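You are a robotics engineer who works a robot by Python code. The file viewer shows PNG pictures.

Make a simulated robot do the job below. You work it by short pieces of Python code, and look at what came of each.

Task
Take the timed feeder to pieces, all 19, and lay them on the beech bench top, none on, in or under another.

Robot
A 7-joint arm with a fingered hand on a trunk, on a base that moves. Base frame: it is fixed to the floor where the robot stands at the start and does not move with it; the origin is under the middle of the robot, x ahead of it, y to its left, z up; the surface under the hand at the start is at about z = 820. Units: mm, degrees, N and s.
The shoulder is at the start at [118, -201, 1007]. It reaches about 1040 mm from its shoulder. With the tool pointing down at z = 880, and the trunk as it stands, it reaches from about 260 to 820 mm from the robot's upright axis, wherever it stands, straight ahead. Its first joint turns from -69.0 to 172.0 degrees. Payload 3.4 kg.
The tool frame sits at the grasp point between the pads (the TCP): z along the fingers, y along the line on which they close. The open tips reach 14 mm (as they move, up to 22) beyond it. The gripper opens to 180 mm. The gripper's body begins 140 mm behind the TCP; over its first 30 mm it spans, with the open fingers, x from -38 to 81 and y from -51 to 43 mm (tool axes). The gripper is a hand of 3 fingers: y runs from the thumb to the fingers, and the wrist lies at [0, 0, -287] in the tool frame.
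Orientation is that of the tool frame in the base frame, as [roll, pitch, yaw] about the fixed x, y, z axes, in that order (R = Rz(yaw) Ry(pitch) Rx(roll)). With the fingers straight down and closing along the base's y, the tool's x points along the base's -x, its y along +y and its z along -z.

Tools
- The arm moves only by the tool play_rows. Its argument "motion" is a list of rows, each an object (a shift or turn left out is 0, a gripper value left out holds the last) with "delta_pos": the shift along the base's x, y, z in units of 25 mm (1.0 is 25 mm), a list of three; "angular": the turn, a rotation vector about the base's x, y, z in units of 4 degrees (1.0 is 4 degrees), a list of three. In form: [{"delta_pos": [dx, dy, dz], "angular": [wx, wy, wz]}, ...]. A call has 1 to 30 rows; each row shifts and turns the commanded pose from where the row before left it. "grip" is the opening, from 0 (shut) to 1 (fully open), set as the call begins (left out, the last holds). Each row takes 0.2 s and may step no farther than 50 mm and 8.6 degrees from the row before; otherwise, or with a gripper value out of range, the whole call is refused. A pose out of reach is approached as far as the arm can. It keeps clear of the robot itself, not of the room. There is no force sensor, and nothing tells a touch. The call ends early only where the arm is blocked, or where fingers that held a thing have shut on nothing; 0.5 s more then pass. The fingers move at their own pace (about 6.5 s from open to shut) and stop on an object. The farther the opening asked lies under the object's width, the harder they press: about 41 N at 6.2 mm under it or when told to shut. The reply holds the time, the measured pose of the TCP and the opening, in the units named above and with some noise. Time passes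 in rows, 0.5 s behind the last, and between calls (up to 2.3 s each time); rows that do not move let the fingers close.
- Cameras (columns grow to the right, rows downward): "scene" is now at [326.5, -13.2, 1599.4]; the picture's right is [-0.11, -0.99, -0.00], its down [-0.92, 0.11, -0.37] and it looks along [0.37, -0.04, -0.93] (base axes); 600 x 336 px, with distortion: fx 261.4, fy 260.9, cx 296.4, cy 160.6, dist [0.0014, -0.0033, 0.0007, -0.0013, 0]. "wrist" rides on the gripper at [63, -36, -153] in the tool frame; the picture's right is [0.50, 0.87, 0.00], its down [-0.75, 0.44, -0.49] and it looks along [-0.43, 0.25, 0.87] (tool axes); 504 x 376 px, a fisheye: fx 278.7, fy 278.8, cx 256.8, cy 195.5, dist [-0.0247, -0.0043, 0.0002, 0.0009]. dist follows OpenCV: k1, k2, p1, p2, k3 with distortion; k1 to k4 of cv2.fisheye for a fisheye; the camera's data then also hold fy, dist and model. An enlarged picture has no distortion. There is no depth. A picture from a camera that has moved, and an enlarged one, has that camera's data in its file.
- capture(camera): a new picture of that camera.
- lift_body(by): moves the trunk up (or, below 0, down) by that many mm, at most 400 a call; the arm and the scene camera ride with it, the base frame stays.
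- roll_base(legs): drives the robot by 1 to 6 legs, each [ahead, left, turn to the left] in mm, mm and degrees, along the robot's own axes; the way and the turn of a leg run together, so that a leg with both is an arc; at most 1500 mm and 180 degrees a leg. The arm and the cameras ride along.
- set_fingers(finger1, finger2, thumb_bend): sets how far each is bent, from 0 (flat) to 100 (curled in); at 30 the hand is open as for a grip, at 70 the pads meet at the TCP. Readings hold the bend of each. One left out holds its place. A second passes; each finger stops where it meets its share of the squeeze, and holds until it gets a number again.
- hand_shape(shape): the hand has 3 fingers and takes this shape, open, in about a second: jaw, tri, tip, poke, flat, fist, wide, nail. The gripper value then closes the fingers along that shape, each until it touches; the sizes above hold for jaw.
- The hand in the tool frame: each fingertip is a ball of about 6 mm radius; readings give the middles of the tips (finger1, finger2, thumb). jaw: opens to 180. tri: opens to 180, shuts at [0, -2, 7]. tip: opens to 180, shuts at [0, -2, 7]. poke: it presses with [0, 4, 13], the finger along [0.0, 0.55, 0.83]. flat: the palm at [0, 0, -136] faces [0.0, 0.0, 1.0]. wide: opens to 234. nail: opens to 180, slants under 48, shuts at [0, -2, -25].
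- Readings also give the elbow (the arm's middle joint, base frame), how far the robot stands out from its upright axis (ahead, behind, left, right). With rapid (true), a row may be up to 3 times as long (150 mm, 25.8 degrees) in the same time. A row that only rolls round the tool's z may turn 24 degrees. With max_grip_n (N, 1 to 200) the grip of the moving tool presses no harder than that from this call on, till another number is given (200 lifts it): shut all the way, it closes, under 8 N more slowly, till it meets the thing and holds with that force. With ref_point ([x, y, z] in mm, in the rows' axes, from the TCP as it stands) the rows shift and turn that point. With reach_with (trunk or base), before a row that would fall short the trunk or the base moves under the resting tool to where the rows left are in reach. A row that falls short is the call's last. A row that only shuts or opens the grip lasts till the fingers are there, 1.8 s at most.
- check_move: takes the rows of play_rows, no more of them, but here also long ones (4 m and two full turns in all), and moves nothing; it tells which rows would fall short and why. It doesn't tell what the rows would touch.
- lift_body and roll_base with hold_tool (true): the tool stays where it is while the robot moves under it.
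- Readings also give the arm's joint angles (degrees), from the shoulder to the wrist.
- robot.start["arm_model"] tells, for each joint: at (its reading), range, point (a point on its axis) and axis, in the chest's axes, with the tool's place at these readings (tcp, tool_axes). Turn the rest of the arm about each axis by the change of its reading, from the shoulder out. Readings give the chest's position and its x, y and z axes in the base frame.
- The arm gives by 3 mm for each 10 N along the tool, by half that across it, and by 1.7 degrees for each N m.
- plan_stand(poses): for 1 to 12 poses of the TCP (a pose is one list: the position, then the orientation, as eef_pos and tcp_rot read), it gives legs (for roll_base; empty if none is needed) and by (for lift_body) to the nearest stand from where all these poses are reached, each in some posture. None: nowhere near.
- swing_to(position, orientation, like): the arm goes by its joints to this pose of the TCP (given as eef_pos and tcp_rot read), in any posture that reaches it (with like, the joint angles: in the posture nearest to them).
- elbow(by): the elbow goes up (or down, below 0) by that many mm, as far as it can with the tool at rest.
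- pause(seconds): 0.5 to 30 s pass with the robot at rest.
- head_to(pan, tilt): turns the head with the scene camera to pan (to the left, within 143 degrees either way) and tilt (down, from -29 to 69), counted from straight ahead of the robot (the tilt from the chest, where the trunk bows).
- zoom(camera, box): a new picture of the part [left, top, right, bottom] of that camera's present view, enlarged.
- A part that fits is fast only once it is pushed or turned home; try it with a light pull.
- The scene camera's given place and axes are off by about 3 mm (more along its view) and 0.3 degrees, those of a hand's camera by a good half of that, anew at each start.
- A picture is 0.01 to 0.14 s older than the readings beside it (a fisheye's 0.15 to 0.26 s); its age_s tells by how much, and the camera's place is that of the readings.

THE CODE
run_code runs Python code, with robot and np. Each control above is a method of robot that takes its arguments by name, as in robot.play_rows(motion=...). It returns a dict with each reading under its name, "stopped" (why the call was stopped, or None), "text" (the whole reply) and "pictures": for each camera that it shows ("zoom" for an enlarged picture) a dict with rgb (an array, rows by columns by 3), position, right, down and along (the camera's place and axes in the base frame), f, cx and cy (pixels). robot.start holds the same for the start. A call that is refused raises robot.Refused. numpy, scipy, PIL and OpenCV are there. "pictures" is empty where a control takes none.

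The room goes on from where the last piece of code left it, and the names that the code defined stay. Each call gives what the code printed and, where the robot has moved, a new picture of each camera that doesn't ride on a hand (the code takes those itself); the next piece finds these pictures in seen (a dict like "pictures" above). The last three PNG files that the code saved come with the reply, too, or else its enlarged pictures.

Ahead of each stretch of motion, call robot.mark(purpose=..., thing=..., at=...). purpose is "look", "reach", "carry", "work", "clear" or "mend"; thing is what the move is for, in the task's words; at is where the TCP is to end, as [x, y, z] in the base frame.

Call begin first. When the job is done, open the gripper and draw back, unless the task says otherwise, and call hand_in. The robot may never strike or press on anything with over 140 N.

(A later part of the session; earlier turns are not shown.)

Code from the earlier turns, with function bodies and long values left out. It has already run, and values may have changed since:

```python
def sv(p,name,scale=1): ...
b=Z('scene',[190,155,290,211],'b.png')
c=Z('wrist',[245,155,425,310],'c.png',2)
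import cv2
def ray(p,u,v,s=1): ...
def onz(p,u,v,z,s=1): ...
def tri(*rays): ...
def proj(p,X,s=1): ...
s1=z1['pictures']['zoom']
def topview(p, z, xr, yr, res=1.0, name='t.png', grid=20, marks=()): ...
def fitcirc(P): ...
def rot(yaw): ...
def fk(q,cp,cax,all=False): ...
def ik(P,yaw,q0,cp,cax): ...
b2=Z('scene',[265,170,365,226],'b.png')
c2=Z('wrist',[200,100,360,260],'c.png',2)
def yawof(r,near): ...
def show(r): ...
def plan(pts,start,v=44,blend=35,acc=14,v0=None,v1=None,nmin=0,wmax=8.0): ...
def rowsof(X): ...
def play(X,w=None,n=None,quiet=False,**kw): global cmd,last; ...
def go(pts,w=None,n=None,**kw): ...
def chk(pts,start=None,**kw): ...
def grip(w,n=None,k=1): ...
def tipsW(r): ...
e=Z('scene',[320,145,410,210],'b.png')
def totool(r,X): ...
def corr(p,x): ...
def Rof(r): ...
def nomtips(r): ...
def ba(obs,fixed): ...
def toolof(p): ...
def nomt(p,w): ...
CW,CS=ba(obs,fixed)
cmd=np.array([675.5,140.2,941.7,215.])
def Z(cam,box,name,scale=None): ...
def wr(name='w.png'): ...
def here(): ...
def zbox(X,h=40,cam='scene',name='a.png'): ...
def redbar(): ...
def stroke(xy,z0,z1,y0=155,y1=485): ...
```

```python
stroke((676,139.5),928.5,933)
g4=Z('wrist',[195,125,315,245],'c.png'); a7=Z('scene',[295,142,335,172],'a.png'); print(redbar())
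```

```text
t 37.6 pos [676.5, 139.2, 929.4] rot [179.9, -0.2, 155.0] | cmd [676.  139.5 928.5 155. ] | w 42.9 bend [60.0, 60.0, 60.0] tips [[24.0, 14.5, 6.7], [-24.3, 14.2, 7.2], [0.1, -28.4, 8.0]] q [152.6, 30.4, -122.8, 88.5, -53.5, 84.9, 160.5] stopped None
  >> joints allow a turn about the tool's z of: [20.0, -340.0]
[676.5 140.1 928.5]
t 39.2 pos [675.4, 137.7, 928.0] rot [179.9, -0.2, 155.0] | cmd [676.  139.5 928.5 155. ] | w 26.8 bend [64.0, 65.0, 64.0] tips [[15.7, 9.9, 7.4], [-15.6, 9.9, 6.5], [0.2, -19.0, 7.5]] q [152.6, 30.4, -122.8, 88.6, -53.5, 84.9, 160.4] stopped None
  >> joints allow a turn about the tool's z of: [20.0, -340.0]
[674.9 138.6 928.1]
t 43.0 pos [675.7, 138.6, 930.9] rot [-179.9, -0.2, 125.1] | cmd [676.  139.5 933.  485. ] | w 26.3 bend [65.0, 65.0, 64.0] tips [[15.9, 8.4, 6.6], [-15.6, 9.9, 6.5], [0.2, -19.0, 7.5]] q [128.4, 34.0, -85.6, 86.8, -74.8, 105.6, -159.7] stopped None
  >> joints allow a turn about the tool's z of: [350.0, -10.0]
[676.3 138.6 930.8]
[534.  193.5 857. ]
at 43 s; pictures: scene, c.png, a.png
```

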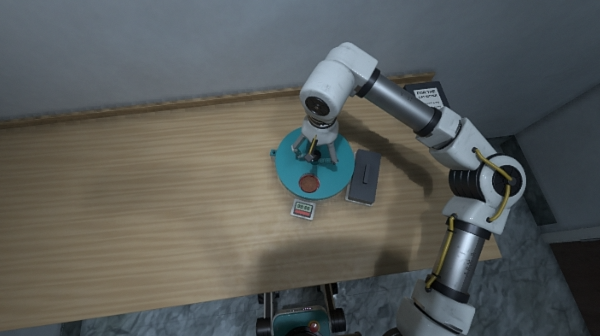

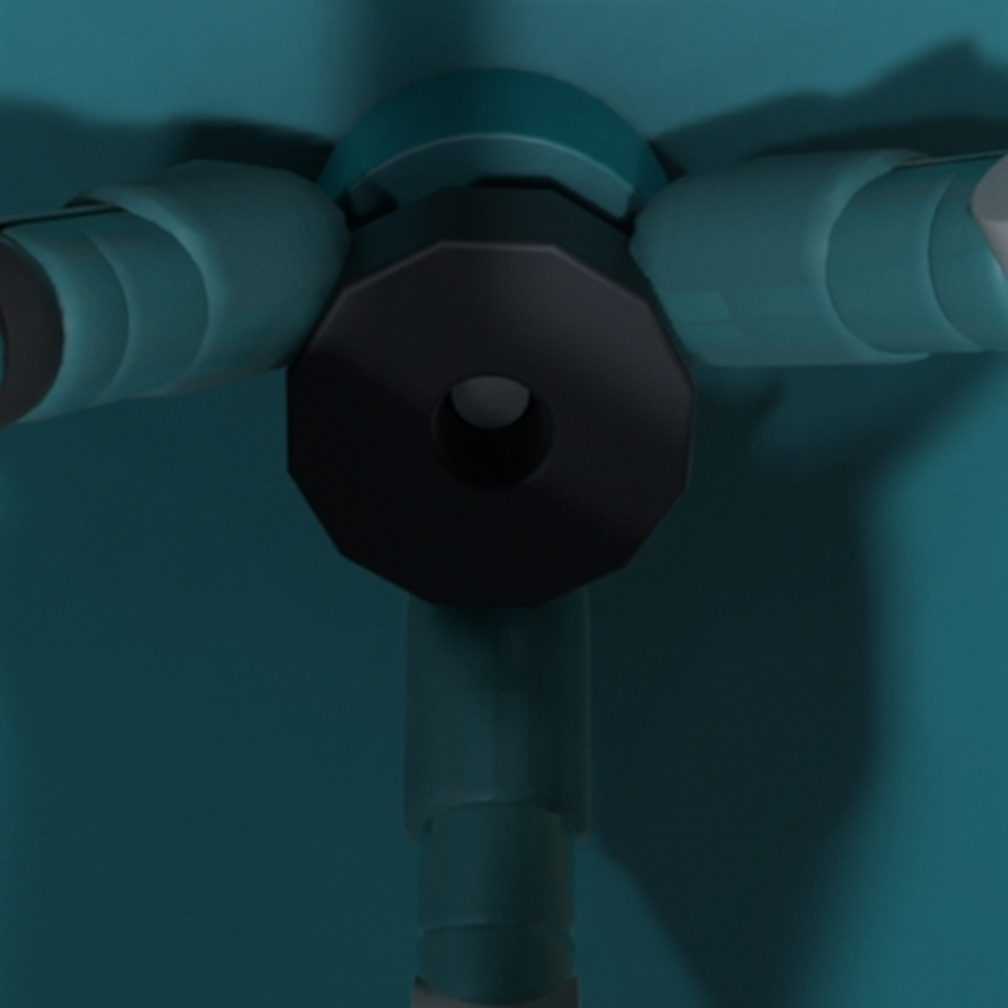

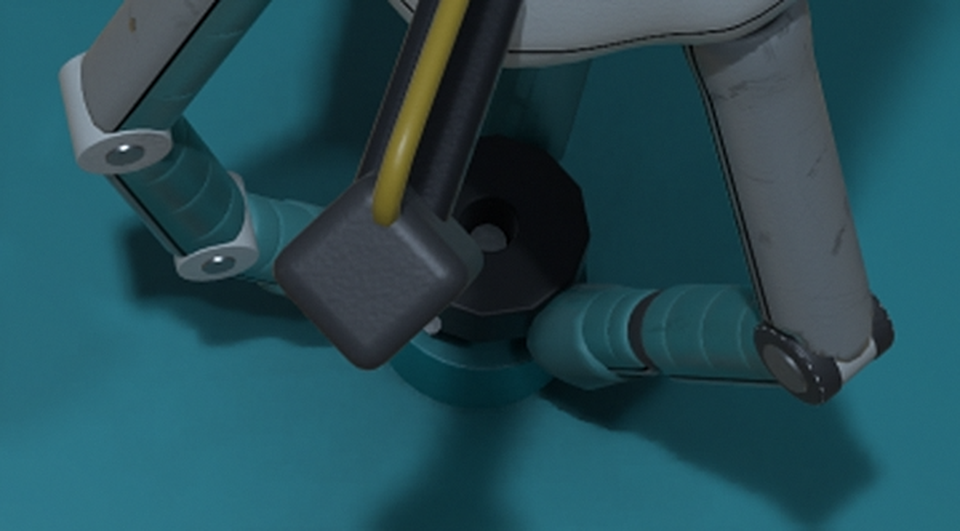

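```python
r=go([(676,139.5,936,485)]); print(here())
g5=Z('wrist',[195,125,315,245],'c.png'); print(redbar())
```

```text
t 43.5 pos [676.0, 138.6, 931.3] rot [-179.8, -0.2, 125.1] | cmd [676.  139.5 936.  485. ] | w 26.2 bend [65.0, 65.0, 64.0] tips [[15.9, 8.4, 6.6], [-15.6, 9.9, 6.5], [0.2, -19.0, 7.5]] q [128.4, 34.0, -85.6, 86.7, -74.8, 105.7, -159.8] stopped None
  >> joints allow a turn about the tool's z of: [350.0, -10.0]
[676.1 138.6 930.6]
[534.2 193.5 857. ]
at 43 s; pictures: scene, c.png
```

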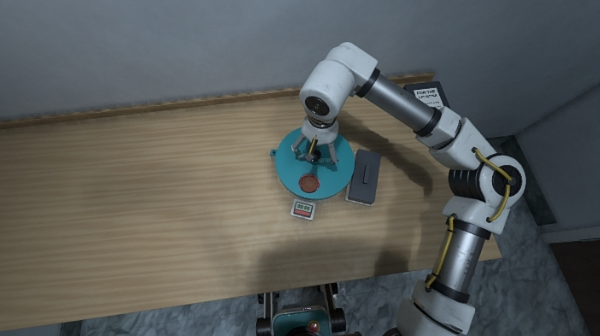

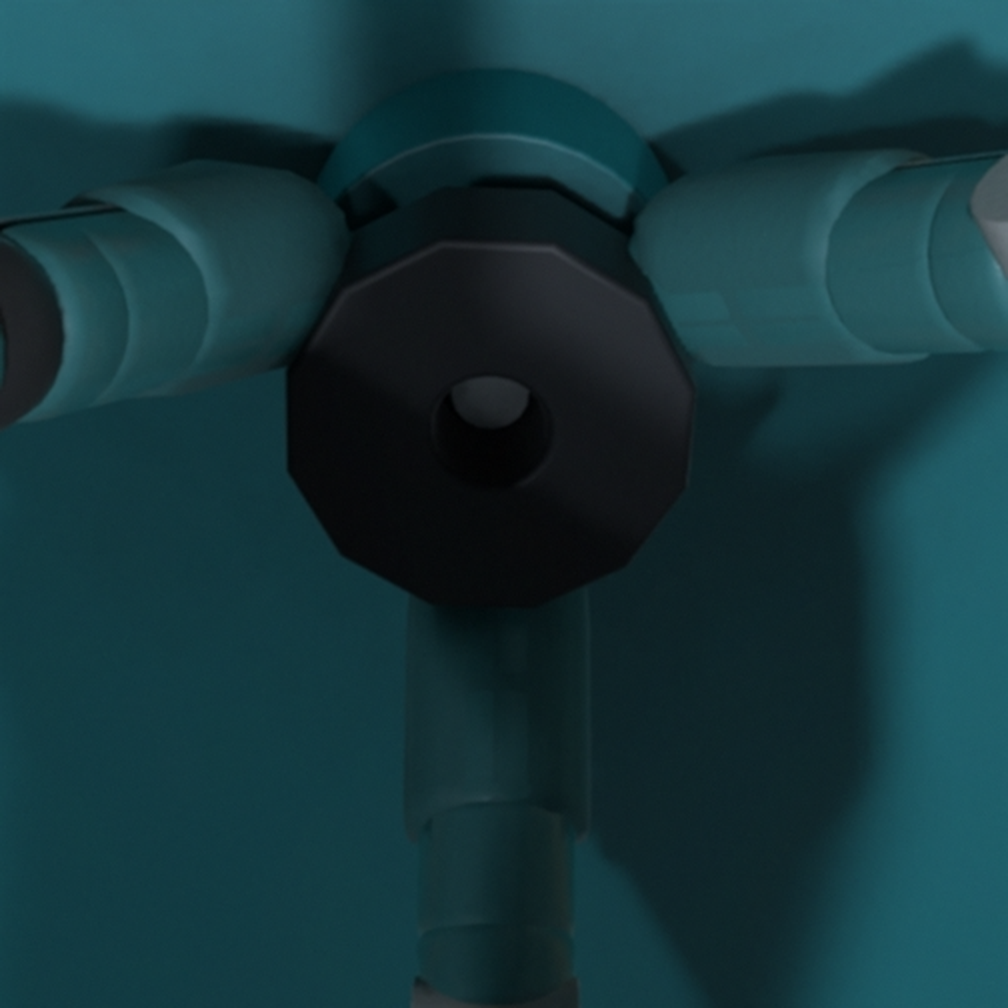

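```python
def stroke(xy,z0,z1,y0=155,y1=485):
    c1=np.r_[xy,z0,cmd[3]]
    X=np.vstack([[cmd,c1],plan([(xy[0],xy[1],z0,y0)],c1,wmax=23,acc=22)])
    play(X,w=44,quiet=True)
    grip(0,n=15,quiet=True); h0=here()
    go([(xy[0],xy[1],z1,y1)],wmax=23,acc=22); h1=here(); print(h0,h1); return h1[2]-h0[2]
dz=stroke((676,139.2),929.7,936.2)
g5=Z('wrist',[195,125,315,245],'c.png'); print(dz,redbar())
```

```text
Traceback (most recent call last):
  File "code22", line 7, in <module>
    dz=stroke((676,139.2),929.7,936.2)
  File "code22", line 5, in stroke
    grip(0,n=15,quiet=True); h0=here()
    ~~~~^^^^^^^^^^^^^^^^^^^
TypeError: grip() got an unexpected keyword argument 'quiet'
at 48 s; pictures: scene
```

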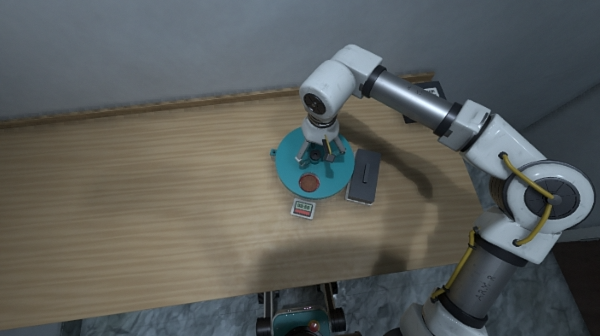

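```python
def grip(w,n=None,k=1,quiet=False): return play(np.array([cmd]*(k+1)),w,n,quiet)
grip(0,n=15); h0=here()
go([(676,139.2,936.2,485)],wmax=23,acc=22); print(h0,here())
g5=Z('wrist',[195,125,315,245],'c.png'); print(redbar())
```

```text
t 49.3 pos [675.2, 138.1, 929.6] rot [179.9, -0.3, 155.0] | cmd [676.  139.2 929.7 155. ] | w 27.4 bend [64.0, 64.0, 64.0] tips [[16.2, 10.3, 7.3], [-17.2, 9.7, 7.3], [0.0, -17.8, 7.0]] q [151.9, 30.8, -121.5, 88.4, -54.3, 85.9, 160.9] stopped None
  >> joints allow a turn about the tool's z of: [20.0, -340.0]
t 53.2 pos [676.0, 137.9, 935.2] rot [179.9, 0.0, 125.0] | cmd [676.  139.2 936.2 485. ] | w 27.4 bend [64.0, 64.0, 64.0] tips [[17.3, 8.3, 7.1], [-17.2, 9.7, 7.3], [0.0, -17.8, 7.0]] q [127.7, 33.7, -84.1, 86.2, -75.6, 106.8, -159.9] stopped None
  >> joints allow a turn about the tool's z of: [350.0, -10.0]
[675.1 137.9 929.6] [676.4 138.7 935.7]
[534.  193.5 857. ]
at 53 s; pictures: scene, c.png
```

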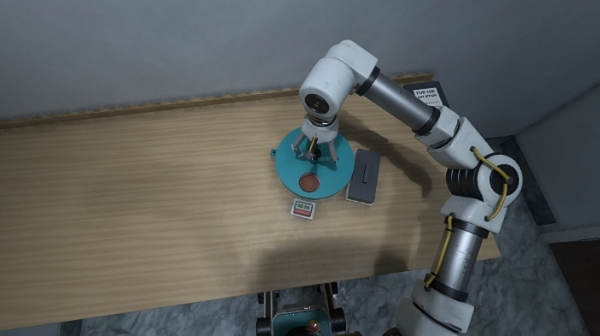

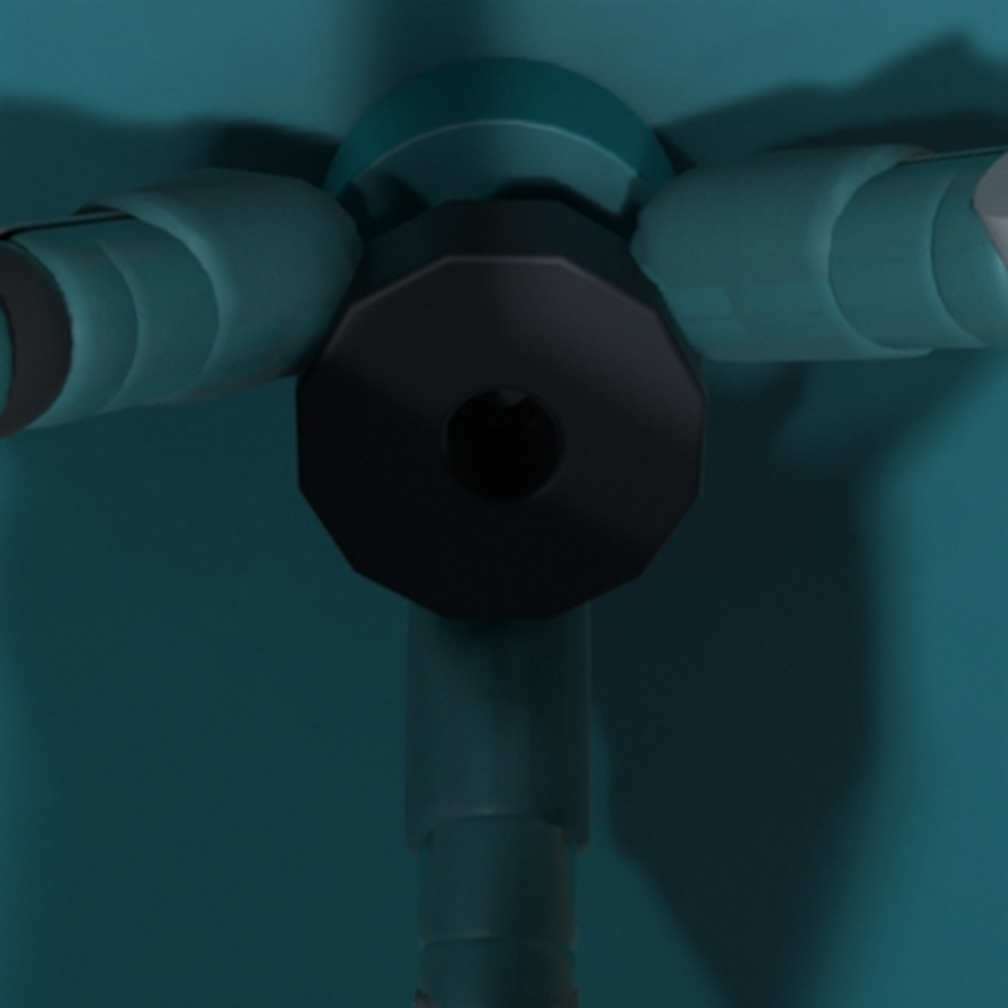

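```python
def cat(*Xs): return np.vstack([Xs[0]]+[X[1:] for X in Xs[1:]])
def line(a,b,step):
    a=np.array(a,float);b=np.array(b,float); n=max(1,int(np.ceil(np.linalg.norm((b-a)[:3])/step))); return np.linspace(a,b,n+1)
def carry(to,zt,up=20,down=15,us=6,ds=5,yaw=None,v=42,via=(),blend=40):
    yaw=cmd[3] if yaw is None else yaw
    A=cmd+[0,0,up,0]; B=np.array([to[0],to[1],to[2]+down,yaw]); E=np.array([*to,yaw])
    pts=[(A[0],A[1],zt,A[3])] if zt>A[2]+1 else []
    pts+=list(via)+[(B[0],B[1],zt if not via else via[-1][2],yaw),B]
    Xs=[line(cmd,A,us)] if up>0 else []
    Xs.append(plan(pts,A,v=v,v0=12,v1=10,acc=12,blend=blend))
    if down>0: Xs.append(line(B,E,ds))
    return cat(*Xs)
def chkX(X):
    n=len(X)-1
    if len(X)>31: X=X[np.linspace(0,len(X)-1,31).astype(int)]
    t=robot.check_move(motion=rowsof(X))['text']; print(n,'rows:',t.split('\nfingertips')[0]); return t.startswith('every row')
X=carry((790,-60,836),965,up=15,yaw=395)
if chkX(X):
    robot.mark(purpose='carry',thing='knob of the timed feeder',at=[790,-60,836])
    play(X); print(here())
    g=Z('wrist',[195,125,315,245],'c.png'); a7=zbox((790,-60,830),20)
```

```text
23 rows: every row is in reach
t 58.3 pos [788.7, -61.3, 835.5] rot [-180.0, -0.4, 34.8] | cmd [790. -60. 836. 395.] | w 28.0 bend [65.0, 64.0, 64.0] tips [[15.9, 8.4, 7.0], [-17.2, 9.7, 7.3], [0.0, -17.8, 7.0]] q [125.9, 45.5, -100.2, 68.0, -80.1, 95.6, -103.0] stopped None
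  >> joints allow a turn about the tool's z of: [280.0, -60.0]
[789.5 -61.4 834.8]
at 58 s; pictures: scene, c.png, a.png
```

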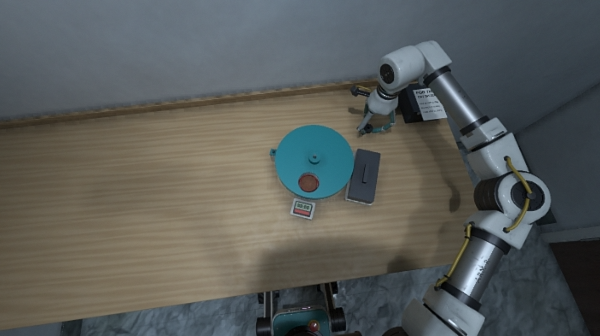

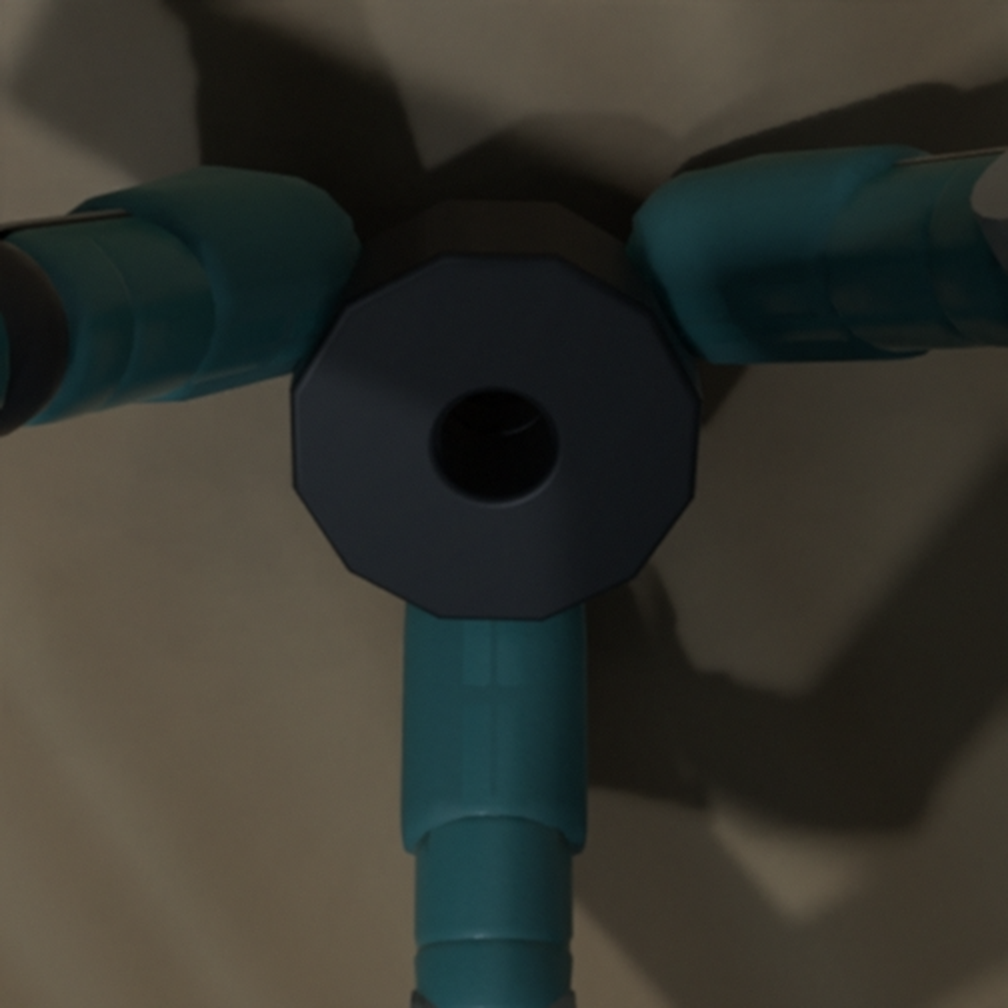

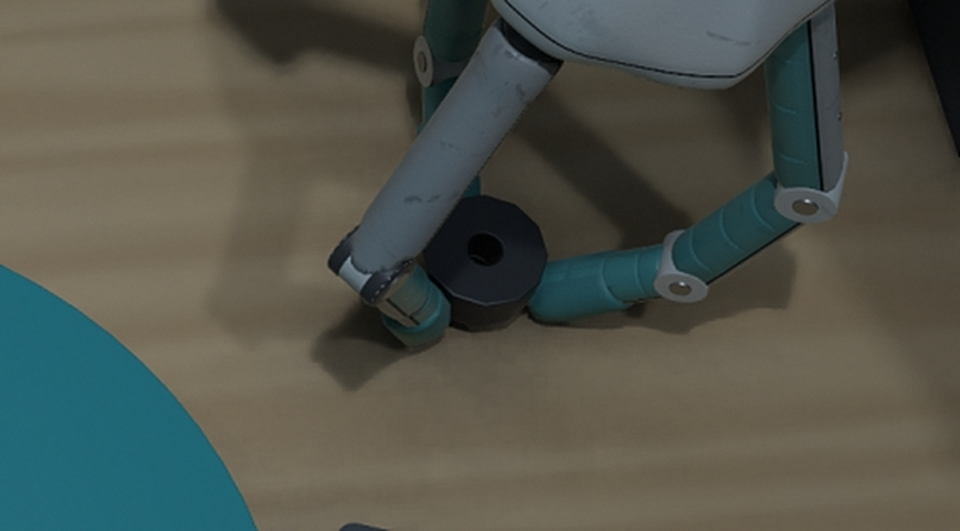

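```python
go([(790,-60,834,395)]); print(here())
gb=Z('wrist',[195,125,315,245],None); a8=zbox((790,-60,830),20,name=None)
print('wrist change',np.abs(cv2.GaussianBlur(gb['rgb'],(9,9),0).astype(float)-cv2.GaussianBlur(g['rgb'],(9,9),0)).mean())
sv(gb,'c.png',2)
a9=zbox((675,140,900),20,name='b.png')
```

```text
t 58.6 pos [788.9, -62.1, 834.0] rot [-180.0, -0.4, 34.8] | cmd [790. -60. 834. 395.] | w 27.7 bend [65.0, 64.0, 64.0] tips [[15.9, 8.4, 7.0], [-17.2, 9.7, 7.3], [0.0, -17.8, 7.0]] q [125.8, 45.5, -100.2, 68.0, -80.1, 95.5, -103.0] stopped None
  >> joints allow a turn about the tool's z of: [280.0, -60.0]
[789.1 -62.  834.1]
wrist change 2.366504472159234
at 59 s; pictures: scene, c.png, b.png
```

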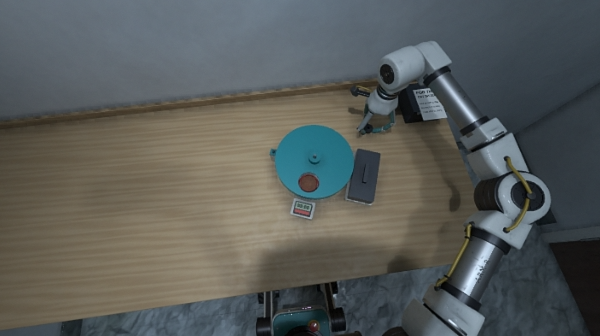

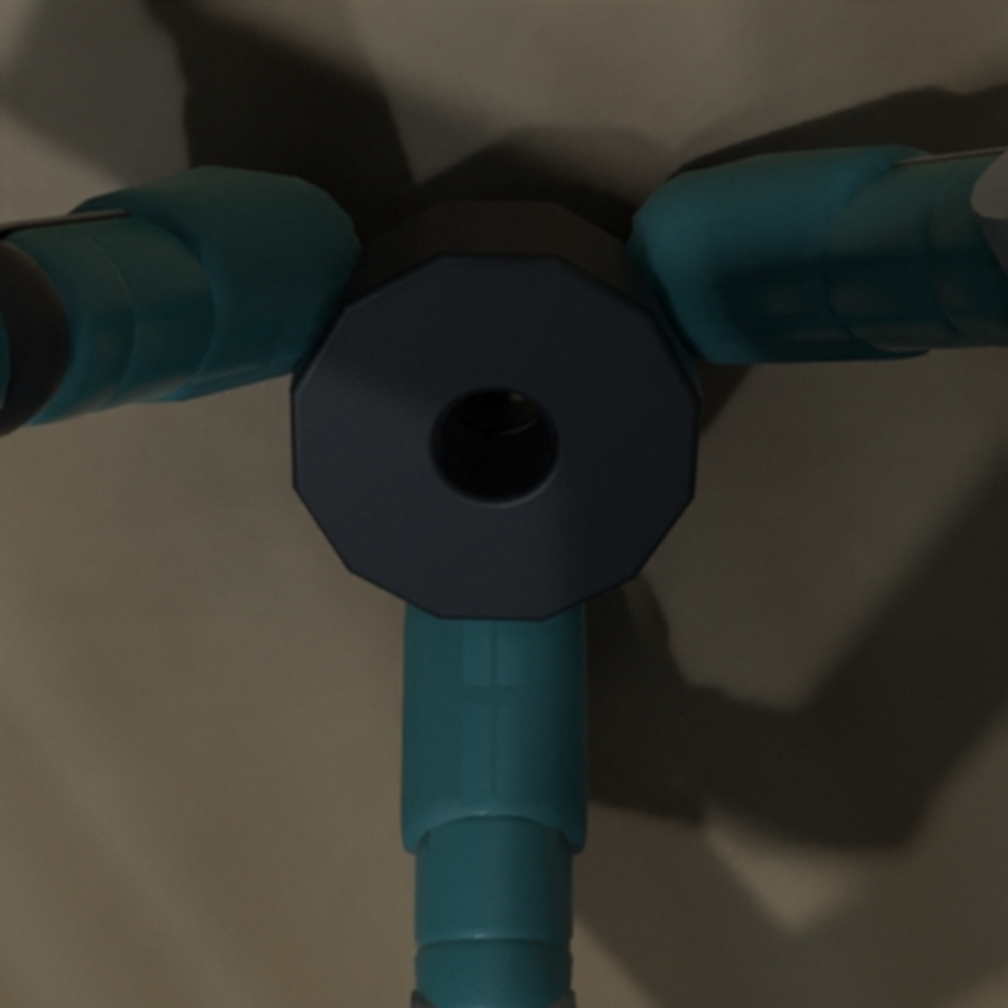

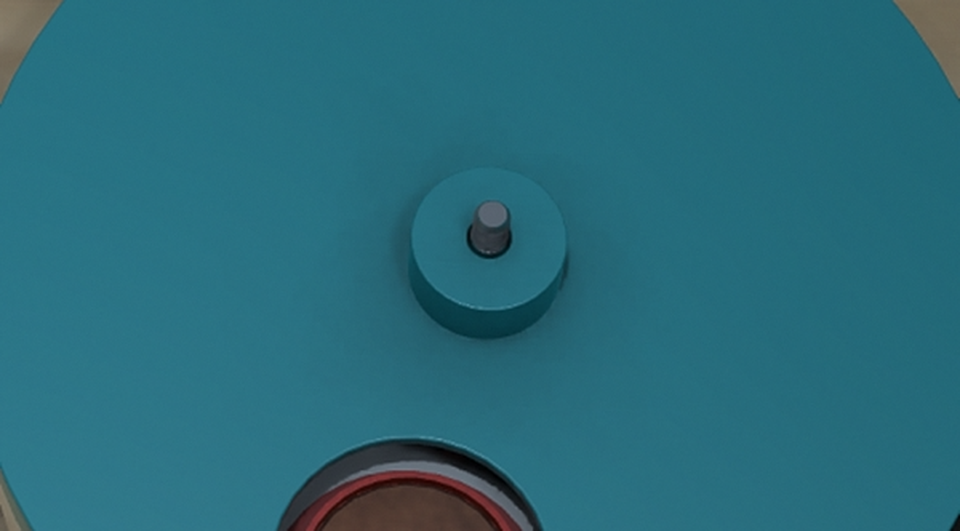

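```python
print('socket foot',tri(ray(corr(b,CS),410,487,1.6),ray(corr(c,CW),732,301,2),ray(corr(c2,CW),782,73,2),ray(corr(b2,CS),452,485,1.6)))
print('hole',tri(ray(corr(b2,CS),426,121,1.6),ray(corr(c2,CW),627,452,2),ray(corr(b,CS),354,126,1.6),ray(corr(c,CW),643,562,2)))
print('cup',tri(ray(corr(b2,CS),425,128,1.6),ray(corr(c2,CW),622,441,2),ray(corr(b,CS),360,135,1.6),ray(corr(c,CW),637,553,2)))
for z in (890,893,896,908,911,914): print(z,onz(a9,489.5,238,z,1.6),onz(a9,412,238,z,1.6),onz(a9,567,238,z,1.6),onz(a9,488,309,z,1.6),onz(a9,487,338,z,1.6))
sA=corr(s1,CS)
for nm,o in dict(FR=[(sA,416,252,1),(corr(c,CW),387,209,2),(corr(e,CS),555,466,1.6)],BR=[(sA,451,117,1),(corr(c,CW),62,429,2),(corr(e,CS),608,69,1.6)],BL=[(sA,387,104,1),(corr(c,CW),165,531,2),(corr(e,CS),423,31,1.6)],FL=[(sA,349,237,1),(corr(c,CW),485,334,2),(corr(e,CS),355,421,1.6)],r0=[(sA,395,198,1),(corr(c,CW),337,362,2),(corr(e,CS),483,305,1.6)],r1=[(sA,408,146,1),(corr(c,CW),210,439,2),(corr(e,CS),506,152,1.6)]).items():
    print(nm,tri(*[ray(*x) for x in o]))
```

```text
socket foot (array([511.1, 166.3, 815.8]), [0.5, 1.4, 0.7, 0.8])
hole (array([606.9, 165.1, 888.7]), [0.5, 1.2, 0.7, 0.5])
cup (array([606.7, 164.9, 882.7]), [0.3, 1.0, 0.2, 0.6])
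890 [684.4 137.5 890. ] [686.3 154.6 890. ] [682.4 120.3 890. ] [667.6 140.2 890. ] [660.8 141.3 890. ]
893 [683.1 137.8 893. ] [685.1 154.9 893. ] [681.2 120.8 893. ] [666.4 140.5 893. ] [659.7 141.7 893. ]
896 [681.9 138.2 896. ] [683.9 155.2 896. ] [680.  121.2 896. ] [665.3 140.8 896. ] [658.6 142.  896. ]
908 [677.1 139.6 908. ] [679.  156.3 908. ] [675.2 122.9 908. ] [660.7 142.2 908. ] [654.1 143.3 908. ]
911 [675.9 139.9 911. ] [677.8 156.6 911. ] [674.  123.3 911. ] [659.6 142.5 911. ] [653.  143.7 911. ]
914 [674.7 140.3 914. ] [676.6 156.8 914. ] [672.7 123.7 914. ] [658.4 142.9 914. ] [651.9 144.  914. ]
FR (array([536.4, -13.4, 867. ]), [0.2, 0.7, 0.5])
BR (array([681.8, -66.3, 867.4]), [0.8, 0.7, 0.1])
BL (array([706.3,  -0.2, 865.7]), [1.6, 0.7, 1.0])
FL (array([560.3,  52.8, 865.9]), [0.5, 1.0, 0.5])
r0 (array([592.9,   2.8, 879.9]), [1.4, 1.3, 0.5])
r1 (array([649.2, -17.3, 878.2]), [0.7, 0.3, 0.5])
at 59 s; pictures: none, as the robot has not moved
```

```python
go([(790,-60,830.5,395)]); print(here())
gb=Z('wrist',[195,125,315,245],'b.png')
robot.mark(purpose='clear',thing='knob of the timed feeder',at=[790,-60,860])
def release(w,up=25,k=2,lift0=1.5):
    c1=cmd+[0,0,lift0,0]
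    X=cat(np.array([cmd]*k+[c1]),plan([cmd+[0,0,up,0]],c1,v0=5,acc=8,v1=12))
    return play(X,w=w)
release(54)
robot.mark(purpose='reach',thing='lid of the timed feeder',at=[675.5,140,908])
X=plan([(790,-60,965,395),(676,140,965,395),(676,140,942,395)],cmd,v=42,blend=50,v1=6)
play(X); print(here())
g=Z('wrist',[195,115,315,235],'c.png'); a7=zbox((790,-60,830),20)
```

```text
t 59.0 pos [788.9, -62.1, 833.8] rot [-180.0, -0.3, 34.7] | cmd [790.  -60.  830.5 395. ] | w 27.8 bend [65.0, 64.0, 64.0] tips [[15.9, 8.4, 7.0], [-16.3, 9.3, 6.4], [0.0, -17.8, 7.0]] q [125.7, 45.5, -100.2, 68.0, -80.2, 95.3, -103.0] stopped None
  >> joints allow a turn about the tool's z of: [280.0, -60.0]
[789.1 -61.4 833.9]
t 61.9 pos [788.3, -61.0, 854.4] rot [-179.9, -0.2, 34.8] | cmd [790.  -60.  855.5 395. ] | w 55.0 bend [58.0, 58.0, 58.0] tips [[29.5, 17.5, 7.4], [-29.9, 16.2, 6.8], [0.7, -33.5, 6.9]] q [127.1, 45.0, -99.4, 67.0, -79.9, 97.5, -103.3] stopped None
  >> joints allow a turn about the tool's z of: [280.0, -60.0]
t 64.8 pos [675.0, 139.6, 939.7] rot [-179.9, 0.1, 34.9] | cmd [676. 140. 942. 395.] | w 54.5 bend [58.0, 58.0, 58.0] tips [[28.5, 16.9, 6.7], [-29.9, 16.2, 6.8], [0.7, -33.5, 6.9]] q [134.5, 33.7, -94.0, 86.1, -69.8, 101.5, -71.4] stopped None
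  >> joints allow a turn about the tool's z of: [260.0, -100.0]
[675.1 139.8 939.3]
at 65 s; pictures: scene, b.png, c.png, a.png
```

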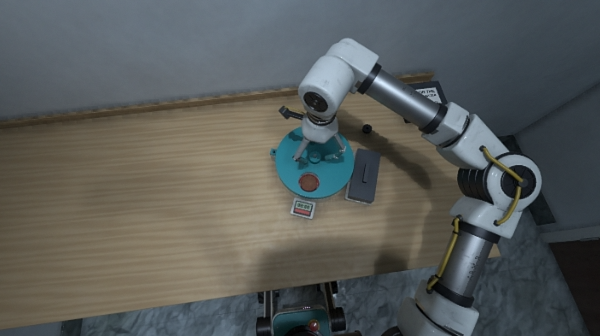

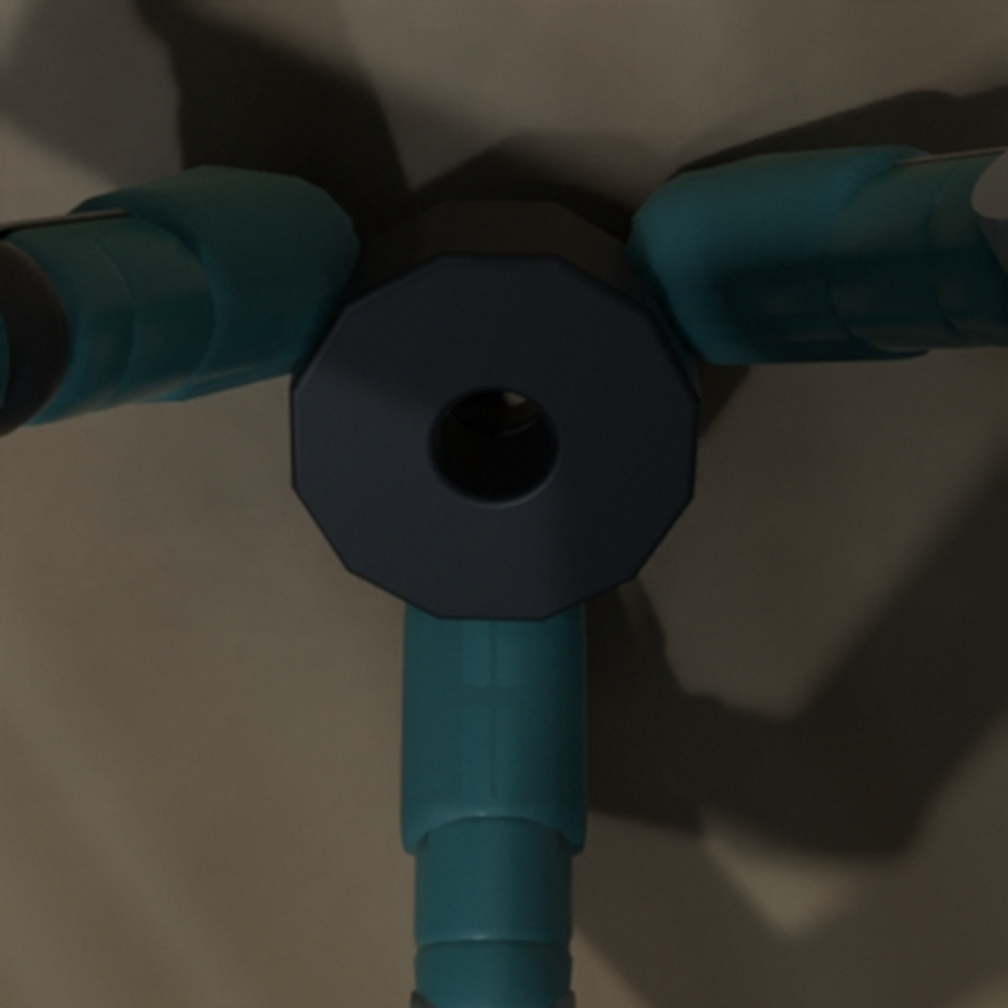

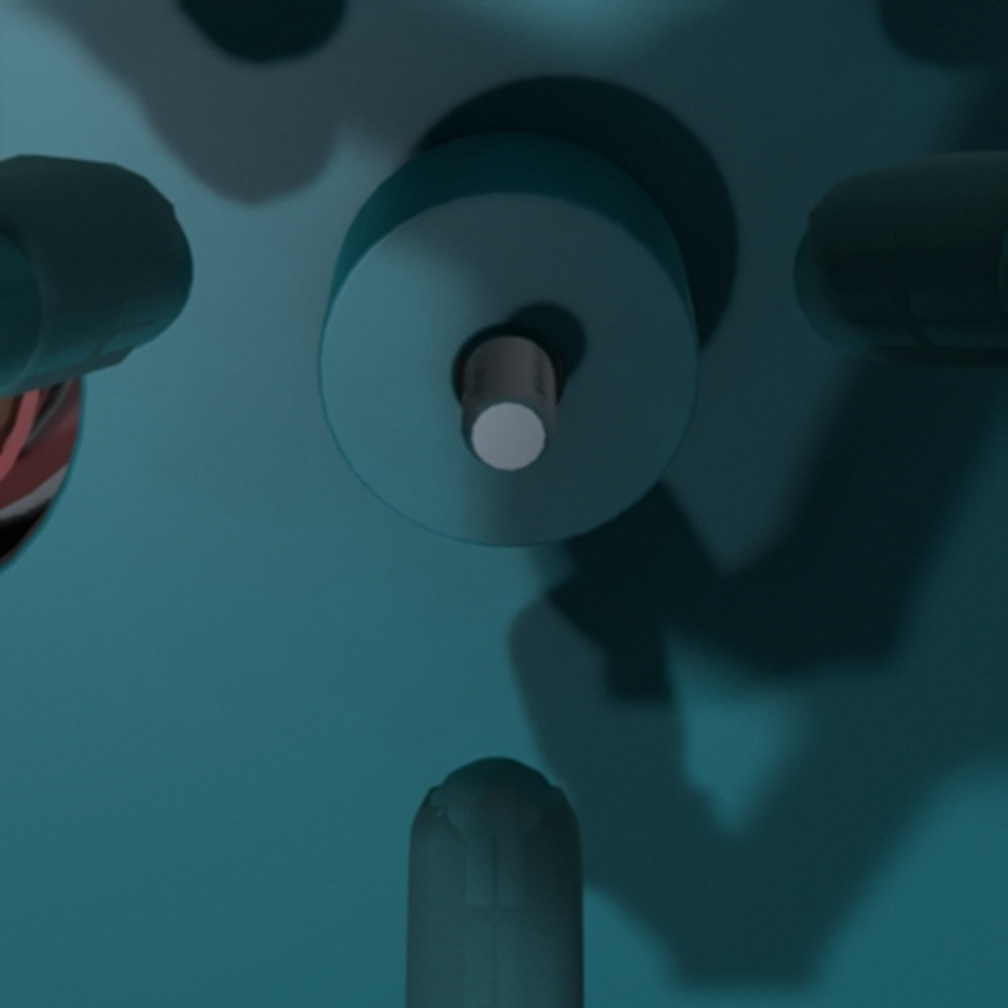

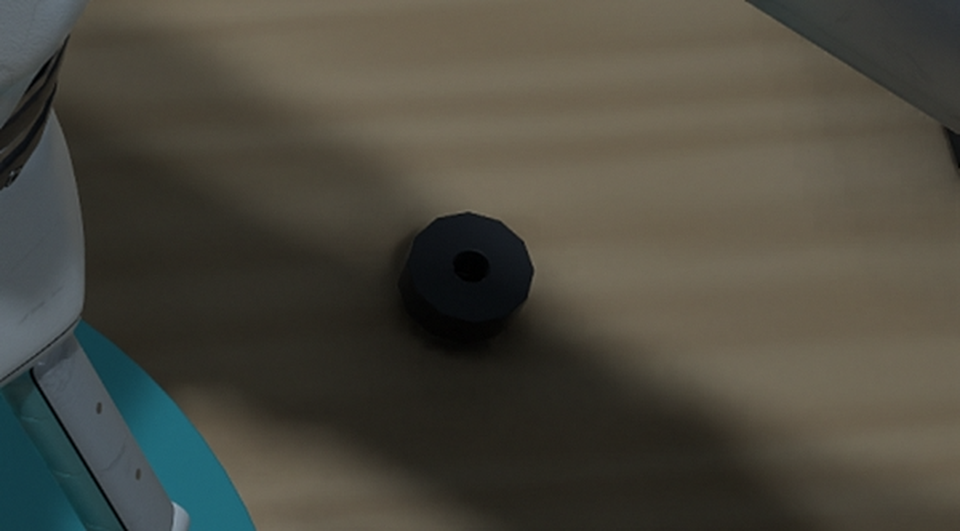

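```python
print('shaft top',tri(ray(a9,492,214,1.6),ray(g,508,436,2)),'boss top',tri(ray(a9,489.5,238,1.6),ray(g,509,375,2)))
for z in (890,893,896,908,911,914): print(z,onz(g,509,375,z,2),np.linalg.norm(onz(g,318,370,z,2)-onz(g,698,370,z,2)),np.linalg.norm(onz(g,510,131,z,2)[:2]-onz(g,509,375,911,2)[:2]))
chk([(676,140,1000,395),(640,430,1000,395),(640,430,850,395)])
```

```text
shaft top (array([676. , 139.8, 924.5]), [0.4, 0.4]) boss top (array([676. , 139.6, 911. ]), [0.3, 0.3])
890 [672.5 131.7 890. ] 36.8072452181245 15.439718888462163
893 [673.  132.7 893. ] 36.262183735506106 16.292605082979716
896 [673.5 133.8 896. ] 35.717122252887826 17.145500194336147
908 [675.6 138.2 908. ] 33.53687632241425 20.55714761095483
911 [676.1 139.3 911. ] 32.99181483979596 21.4100722060166
914 [676.7 140.4 914. ] 32.446753357177556 22.26300072595668
14 rows: every row is in reach
fingertips at the last pose, as now bent (base frame): [[673.0, 431.0, 841.0], [624.0, 398.0, 841.0], [620.0, 457.0, 841.0]]
at 65 s; pictures: scene
```

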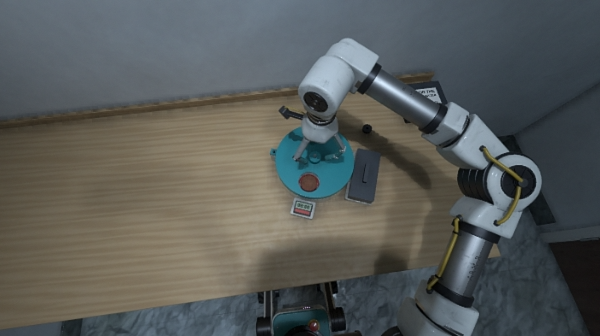

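```python
cmd+=[-0.7,-0.6,-1.3,0]   # my count of the aim, matched to the readings
def down(to,step=6,w=None):
    to=np.array(list(to)+([cmd[3]] if len(to)==3 else []),float)
    n=max(2,int(np.ceil(abs(to[2]-cmd[2])/step)))
    t=np.linspace(0,1,n+1); X=cmd+np.outer(np.minimum(1,t*2.5),to-cmd); X[:,2]=cmd[2]+t*(to[2]-cmd[2])
    play(X,w=w); h=here(); print('at',h)
    if h[2]-to[2]>2.5: raise RuntimeError('held up')
down((676,139.5,910.5))
grip(0,n=25); hg=here(); print(hg)
robot.mark(purpose='carry',thing='lid of the timed feeder',at=[676,139.5,965])
play(cat(line(cmd,cmd+[0,0,12,0],4),line(cmd+[0,0,12,0],cmd+[0,0,55,0],7.5))); print(here())
a7=zbox((660,140,900),55); wr()
```

```text
t 66.4 pos [675.3, 139.6, 912.5] rot [-179.9, 0.1, 34.9] | cmd [676.  139.5 910.5 395. ] | w 54.5 bend [58.0, 58.0, 58.0] tips [[28.5, 16.9, 6.7], [-29.9, 16.2, 6.8], [0.7, -33.5, 6.9]] q [132.2, 34.6, -94.5, 88.2, -71.4, 99.3, -70.7] stopped None
  >> joints allow a turn about the tool's z of: [260.0, -100.0]
at [675.8 139.3 912.2]
t 68.0 pos [675.9, 140.0, 911.7] rot [180.0, 0.1, 34.9] | cmd [676.  139.5 910.5 395. ] | w 29.4 bend [64.0, 63.0, 64.0] tips [[17.0, 9.7, 6.8], [-17.5, 10.6, 7.7], [-0.3, -18.3, 5.6]] q [132.2, 34.6, -94.6, 88.3, -71.5, 99.2, -70.6] stopped None
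  >> joints allow a turn about the tool's z of: [260.0, -100.0]
[676.1 140.  911.7]
t 70.3 pos [675.4, 138.1, 966.1] rot [-179.9, 0.1, 34.9] | cmd [676.  139.5 965.5 395. ] | w 30.2 bend [64.0, 63.0, 64.0] tips [[17.1, 10.6, 6.2], [-17.5, 10.6, 7.7], [-0.3, -18.3, 5.6]] q [136.6, 32.9, -93.5, 83.4, -68.4, 103.8, -72.6] stopped None
  >> joints allow a turn about the tool's z of: [260.0, -100.0]
[676.1 138.4 966.2]
at 70 s; pictures: scene, a.png, w.png
```

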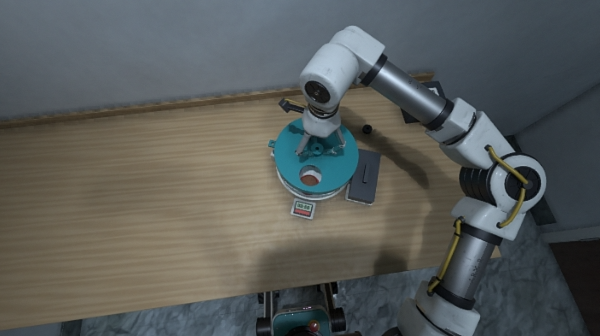

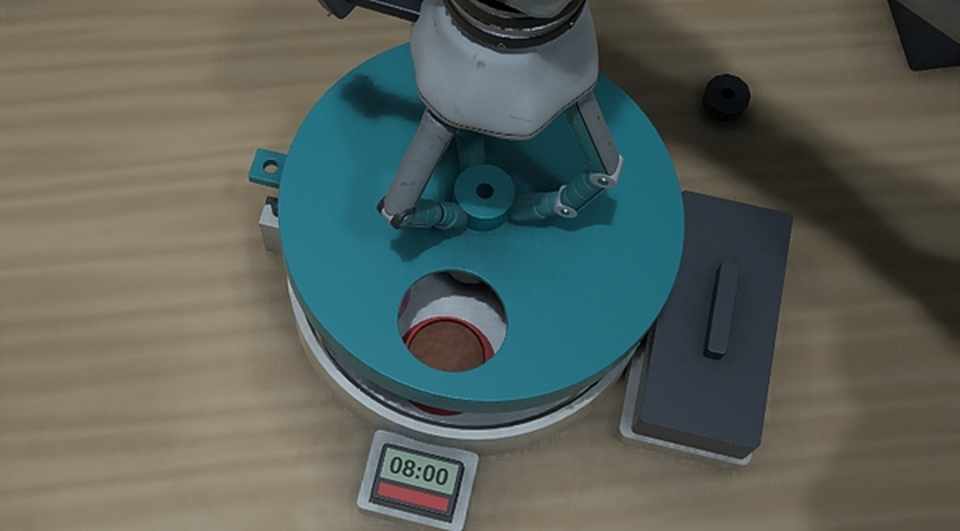

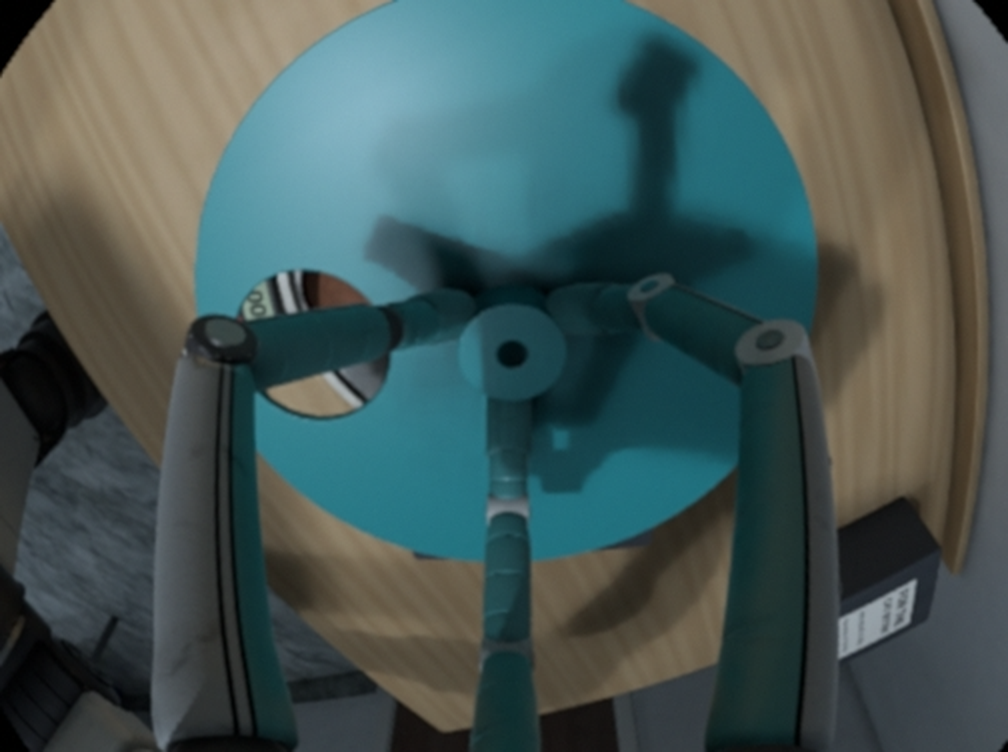

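```python
X=carry((670,440,858),1010,up=22,us=11,down=14,ds=4.7,blend=30,v=38)
if chkX(X):
    robot.mark(purpose='carry',thing='lid of the timed feeder',at=[670,440,858])
    play(X); print(here())
    a7=zbox((670,440,840),50); wr()
```

```text
20 rows: every row is in reach
t 74.7 pos [670.1, 440.6, 860.7] rot [180.0, 0.1, 34.9] | cmd [670. 440. 858. 395.] | w 30.5 bend [64.0, 63.0, 64.0] tips [[17.1, 10.6, 6.2], [-17.5, 10.6, 7.7], [-0.3, -18.3, 5.6]] q [130.3, -6.4, -100.8, 60.0, -65.4, 89.6, -60.7] stopped None
  >> joints allow a turn about the tool's z of: [250.0, -110.0]
[670.  440.6 861.1]
at 75 s; pictures: scene, a.png, w.png
```

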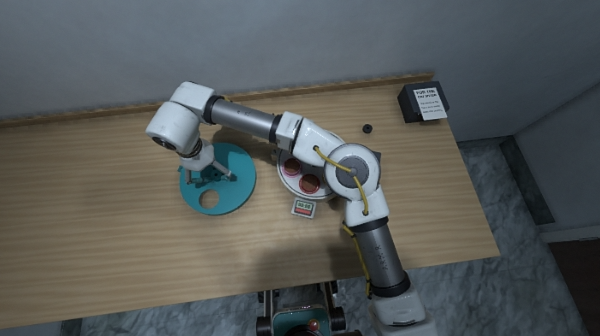

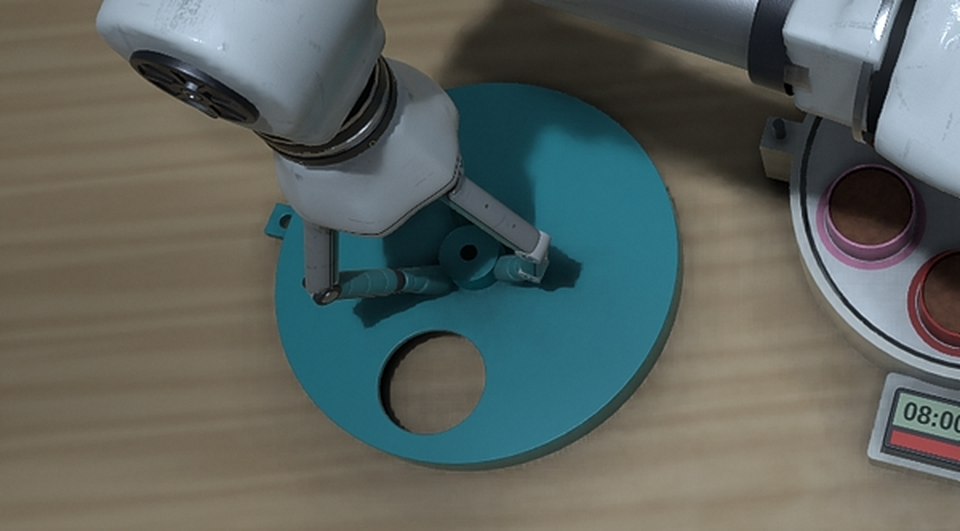

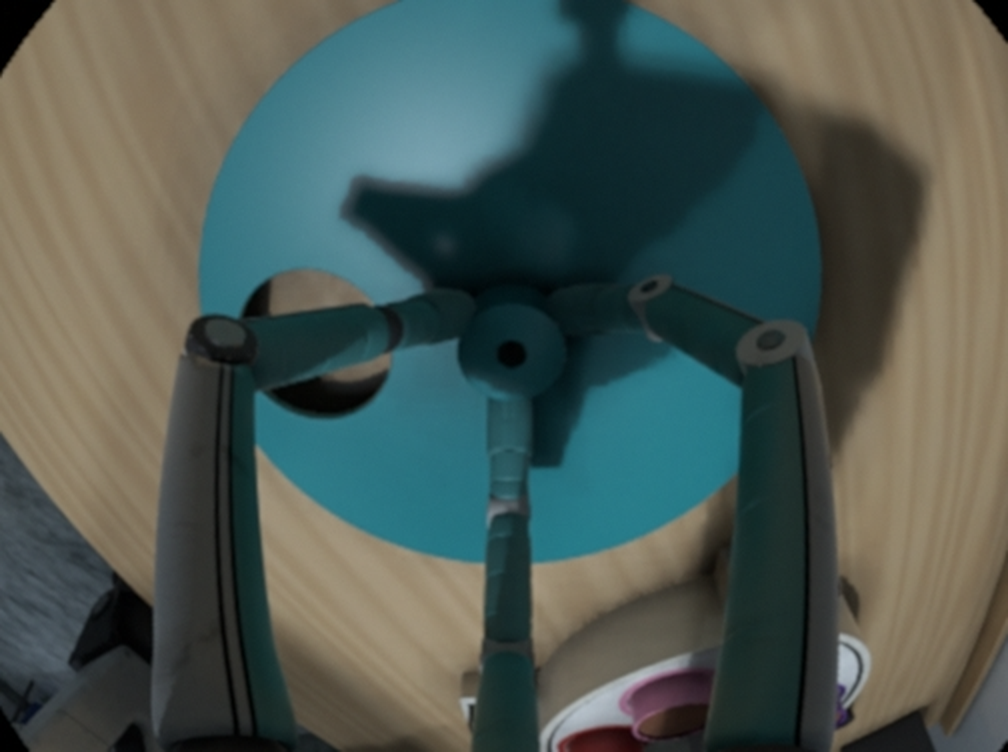

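```python
robot.mark(purpose='clear',thing='lid of the timed feeder',at=[670,440,890])
release(68,up=32,lift0=3)
robot.mark(purpose='reach',thing='pink bowl of the timed feeder',at=[665,211,882])
play(plan([(670,440,965,395),(665,211,965,407),(665,211,950,407)],cmd,v=42,blend=55)); print(here())
a7=zbox((676,140,880),42); wr(); g=Z('wrist',[140,60,380,300],'c.png')
```

```text
t 77.5 pos [669.0, 438.7, 891.4] rot [-179.9, 0.1, 34.9] | cmd [670. 440. 890. 395.] | w 67.9 bend [55.0, 55.0, 55.0] tips [[33.6, 20.5, 7.0], [-33.7, 20.0, 7.0], [-0.1, -39.8, 6.8]] q [132.3, -6.6, -99.3, 57.9, -64.3, 92.5, -61.9] stopped None
  >> joints allow a turn about the tool's z of: [250.0, -110.0]
t 80.0 pos [665.5, 209.7, 951.6] rot [-180.0, 0.0, 46.7] | cmd [665. 211. 950. 407.] | w 67.9 bend [55.0, 55.0, 55.0] tips [[33.6, 20.5, 7.0], [-33.7, 20.0, 7.0], [-0.1, -39.8, 6.8]] q [138.0, 25.2, -96.6, 83.1, -65.3, 98.8, -78.6] stopped None
  >> joints allow a turn about the tool's z of: [270.0, -90.0]
[666.2 209.5 952.2]
at 80 s; pictures: scene, a.png, w.png, c.png
```

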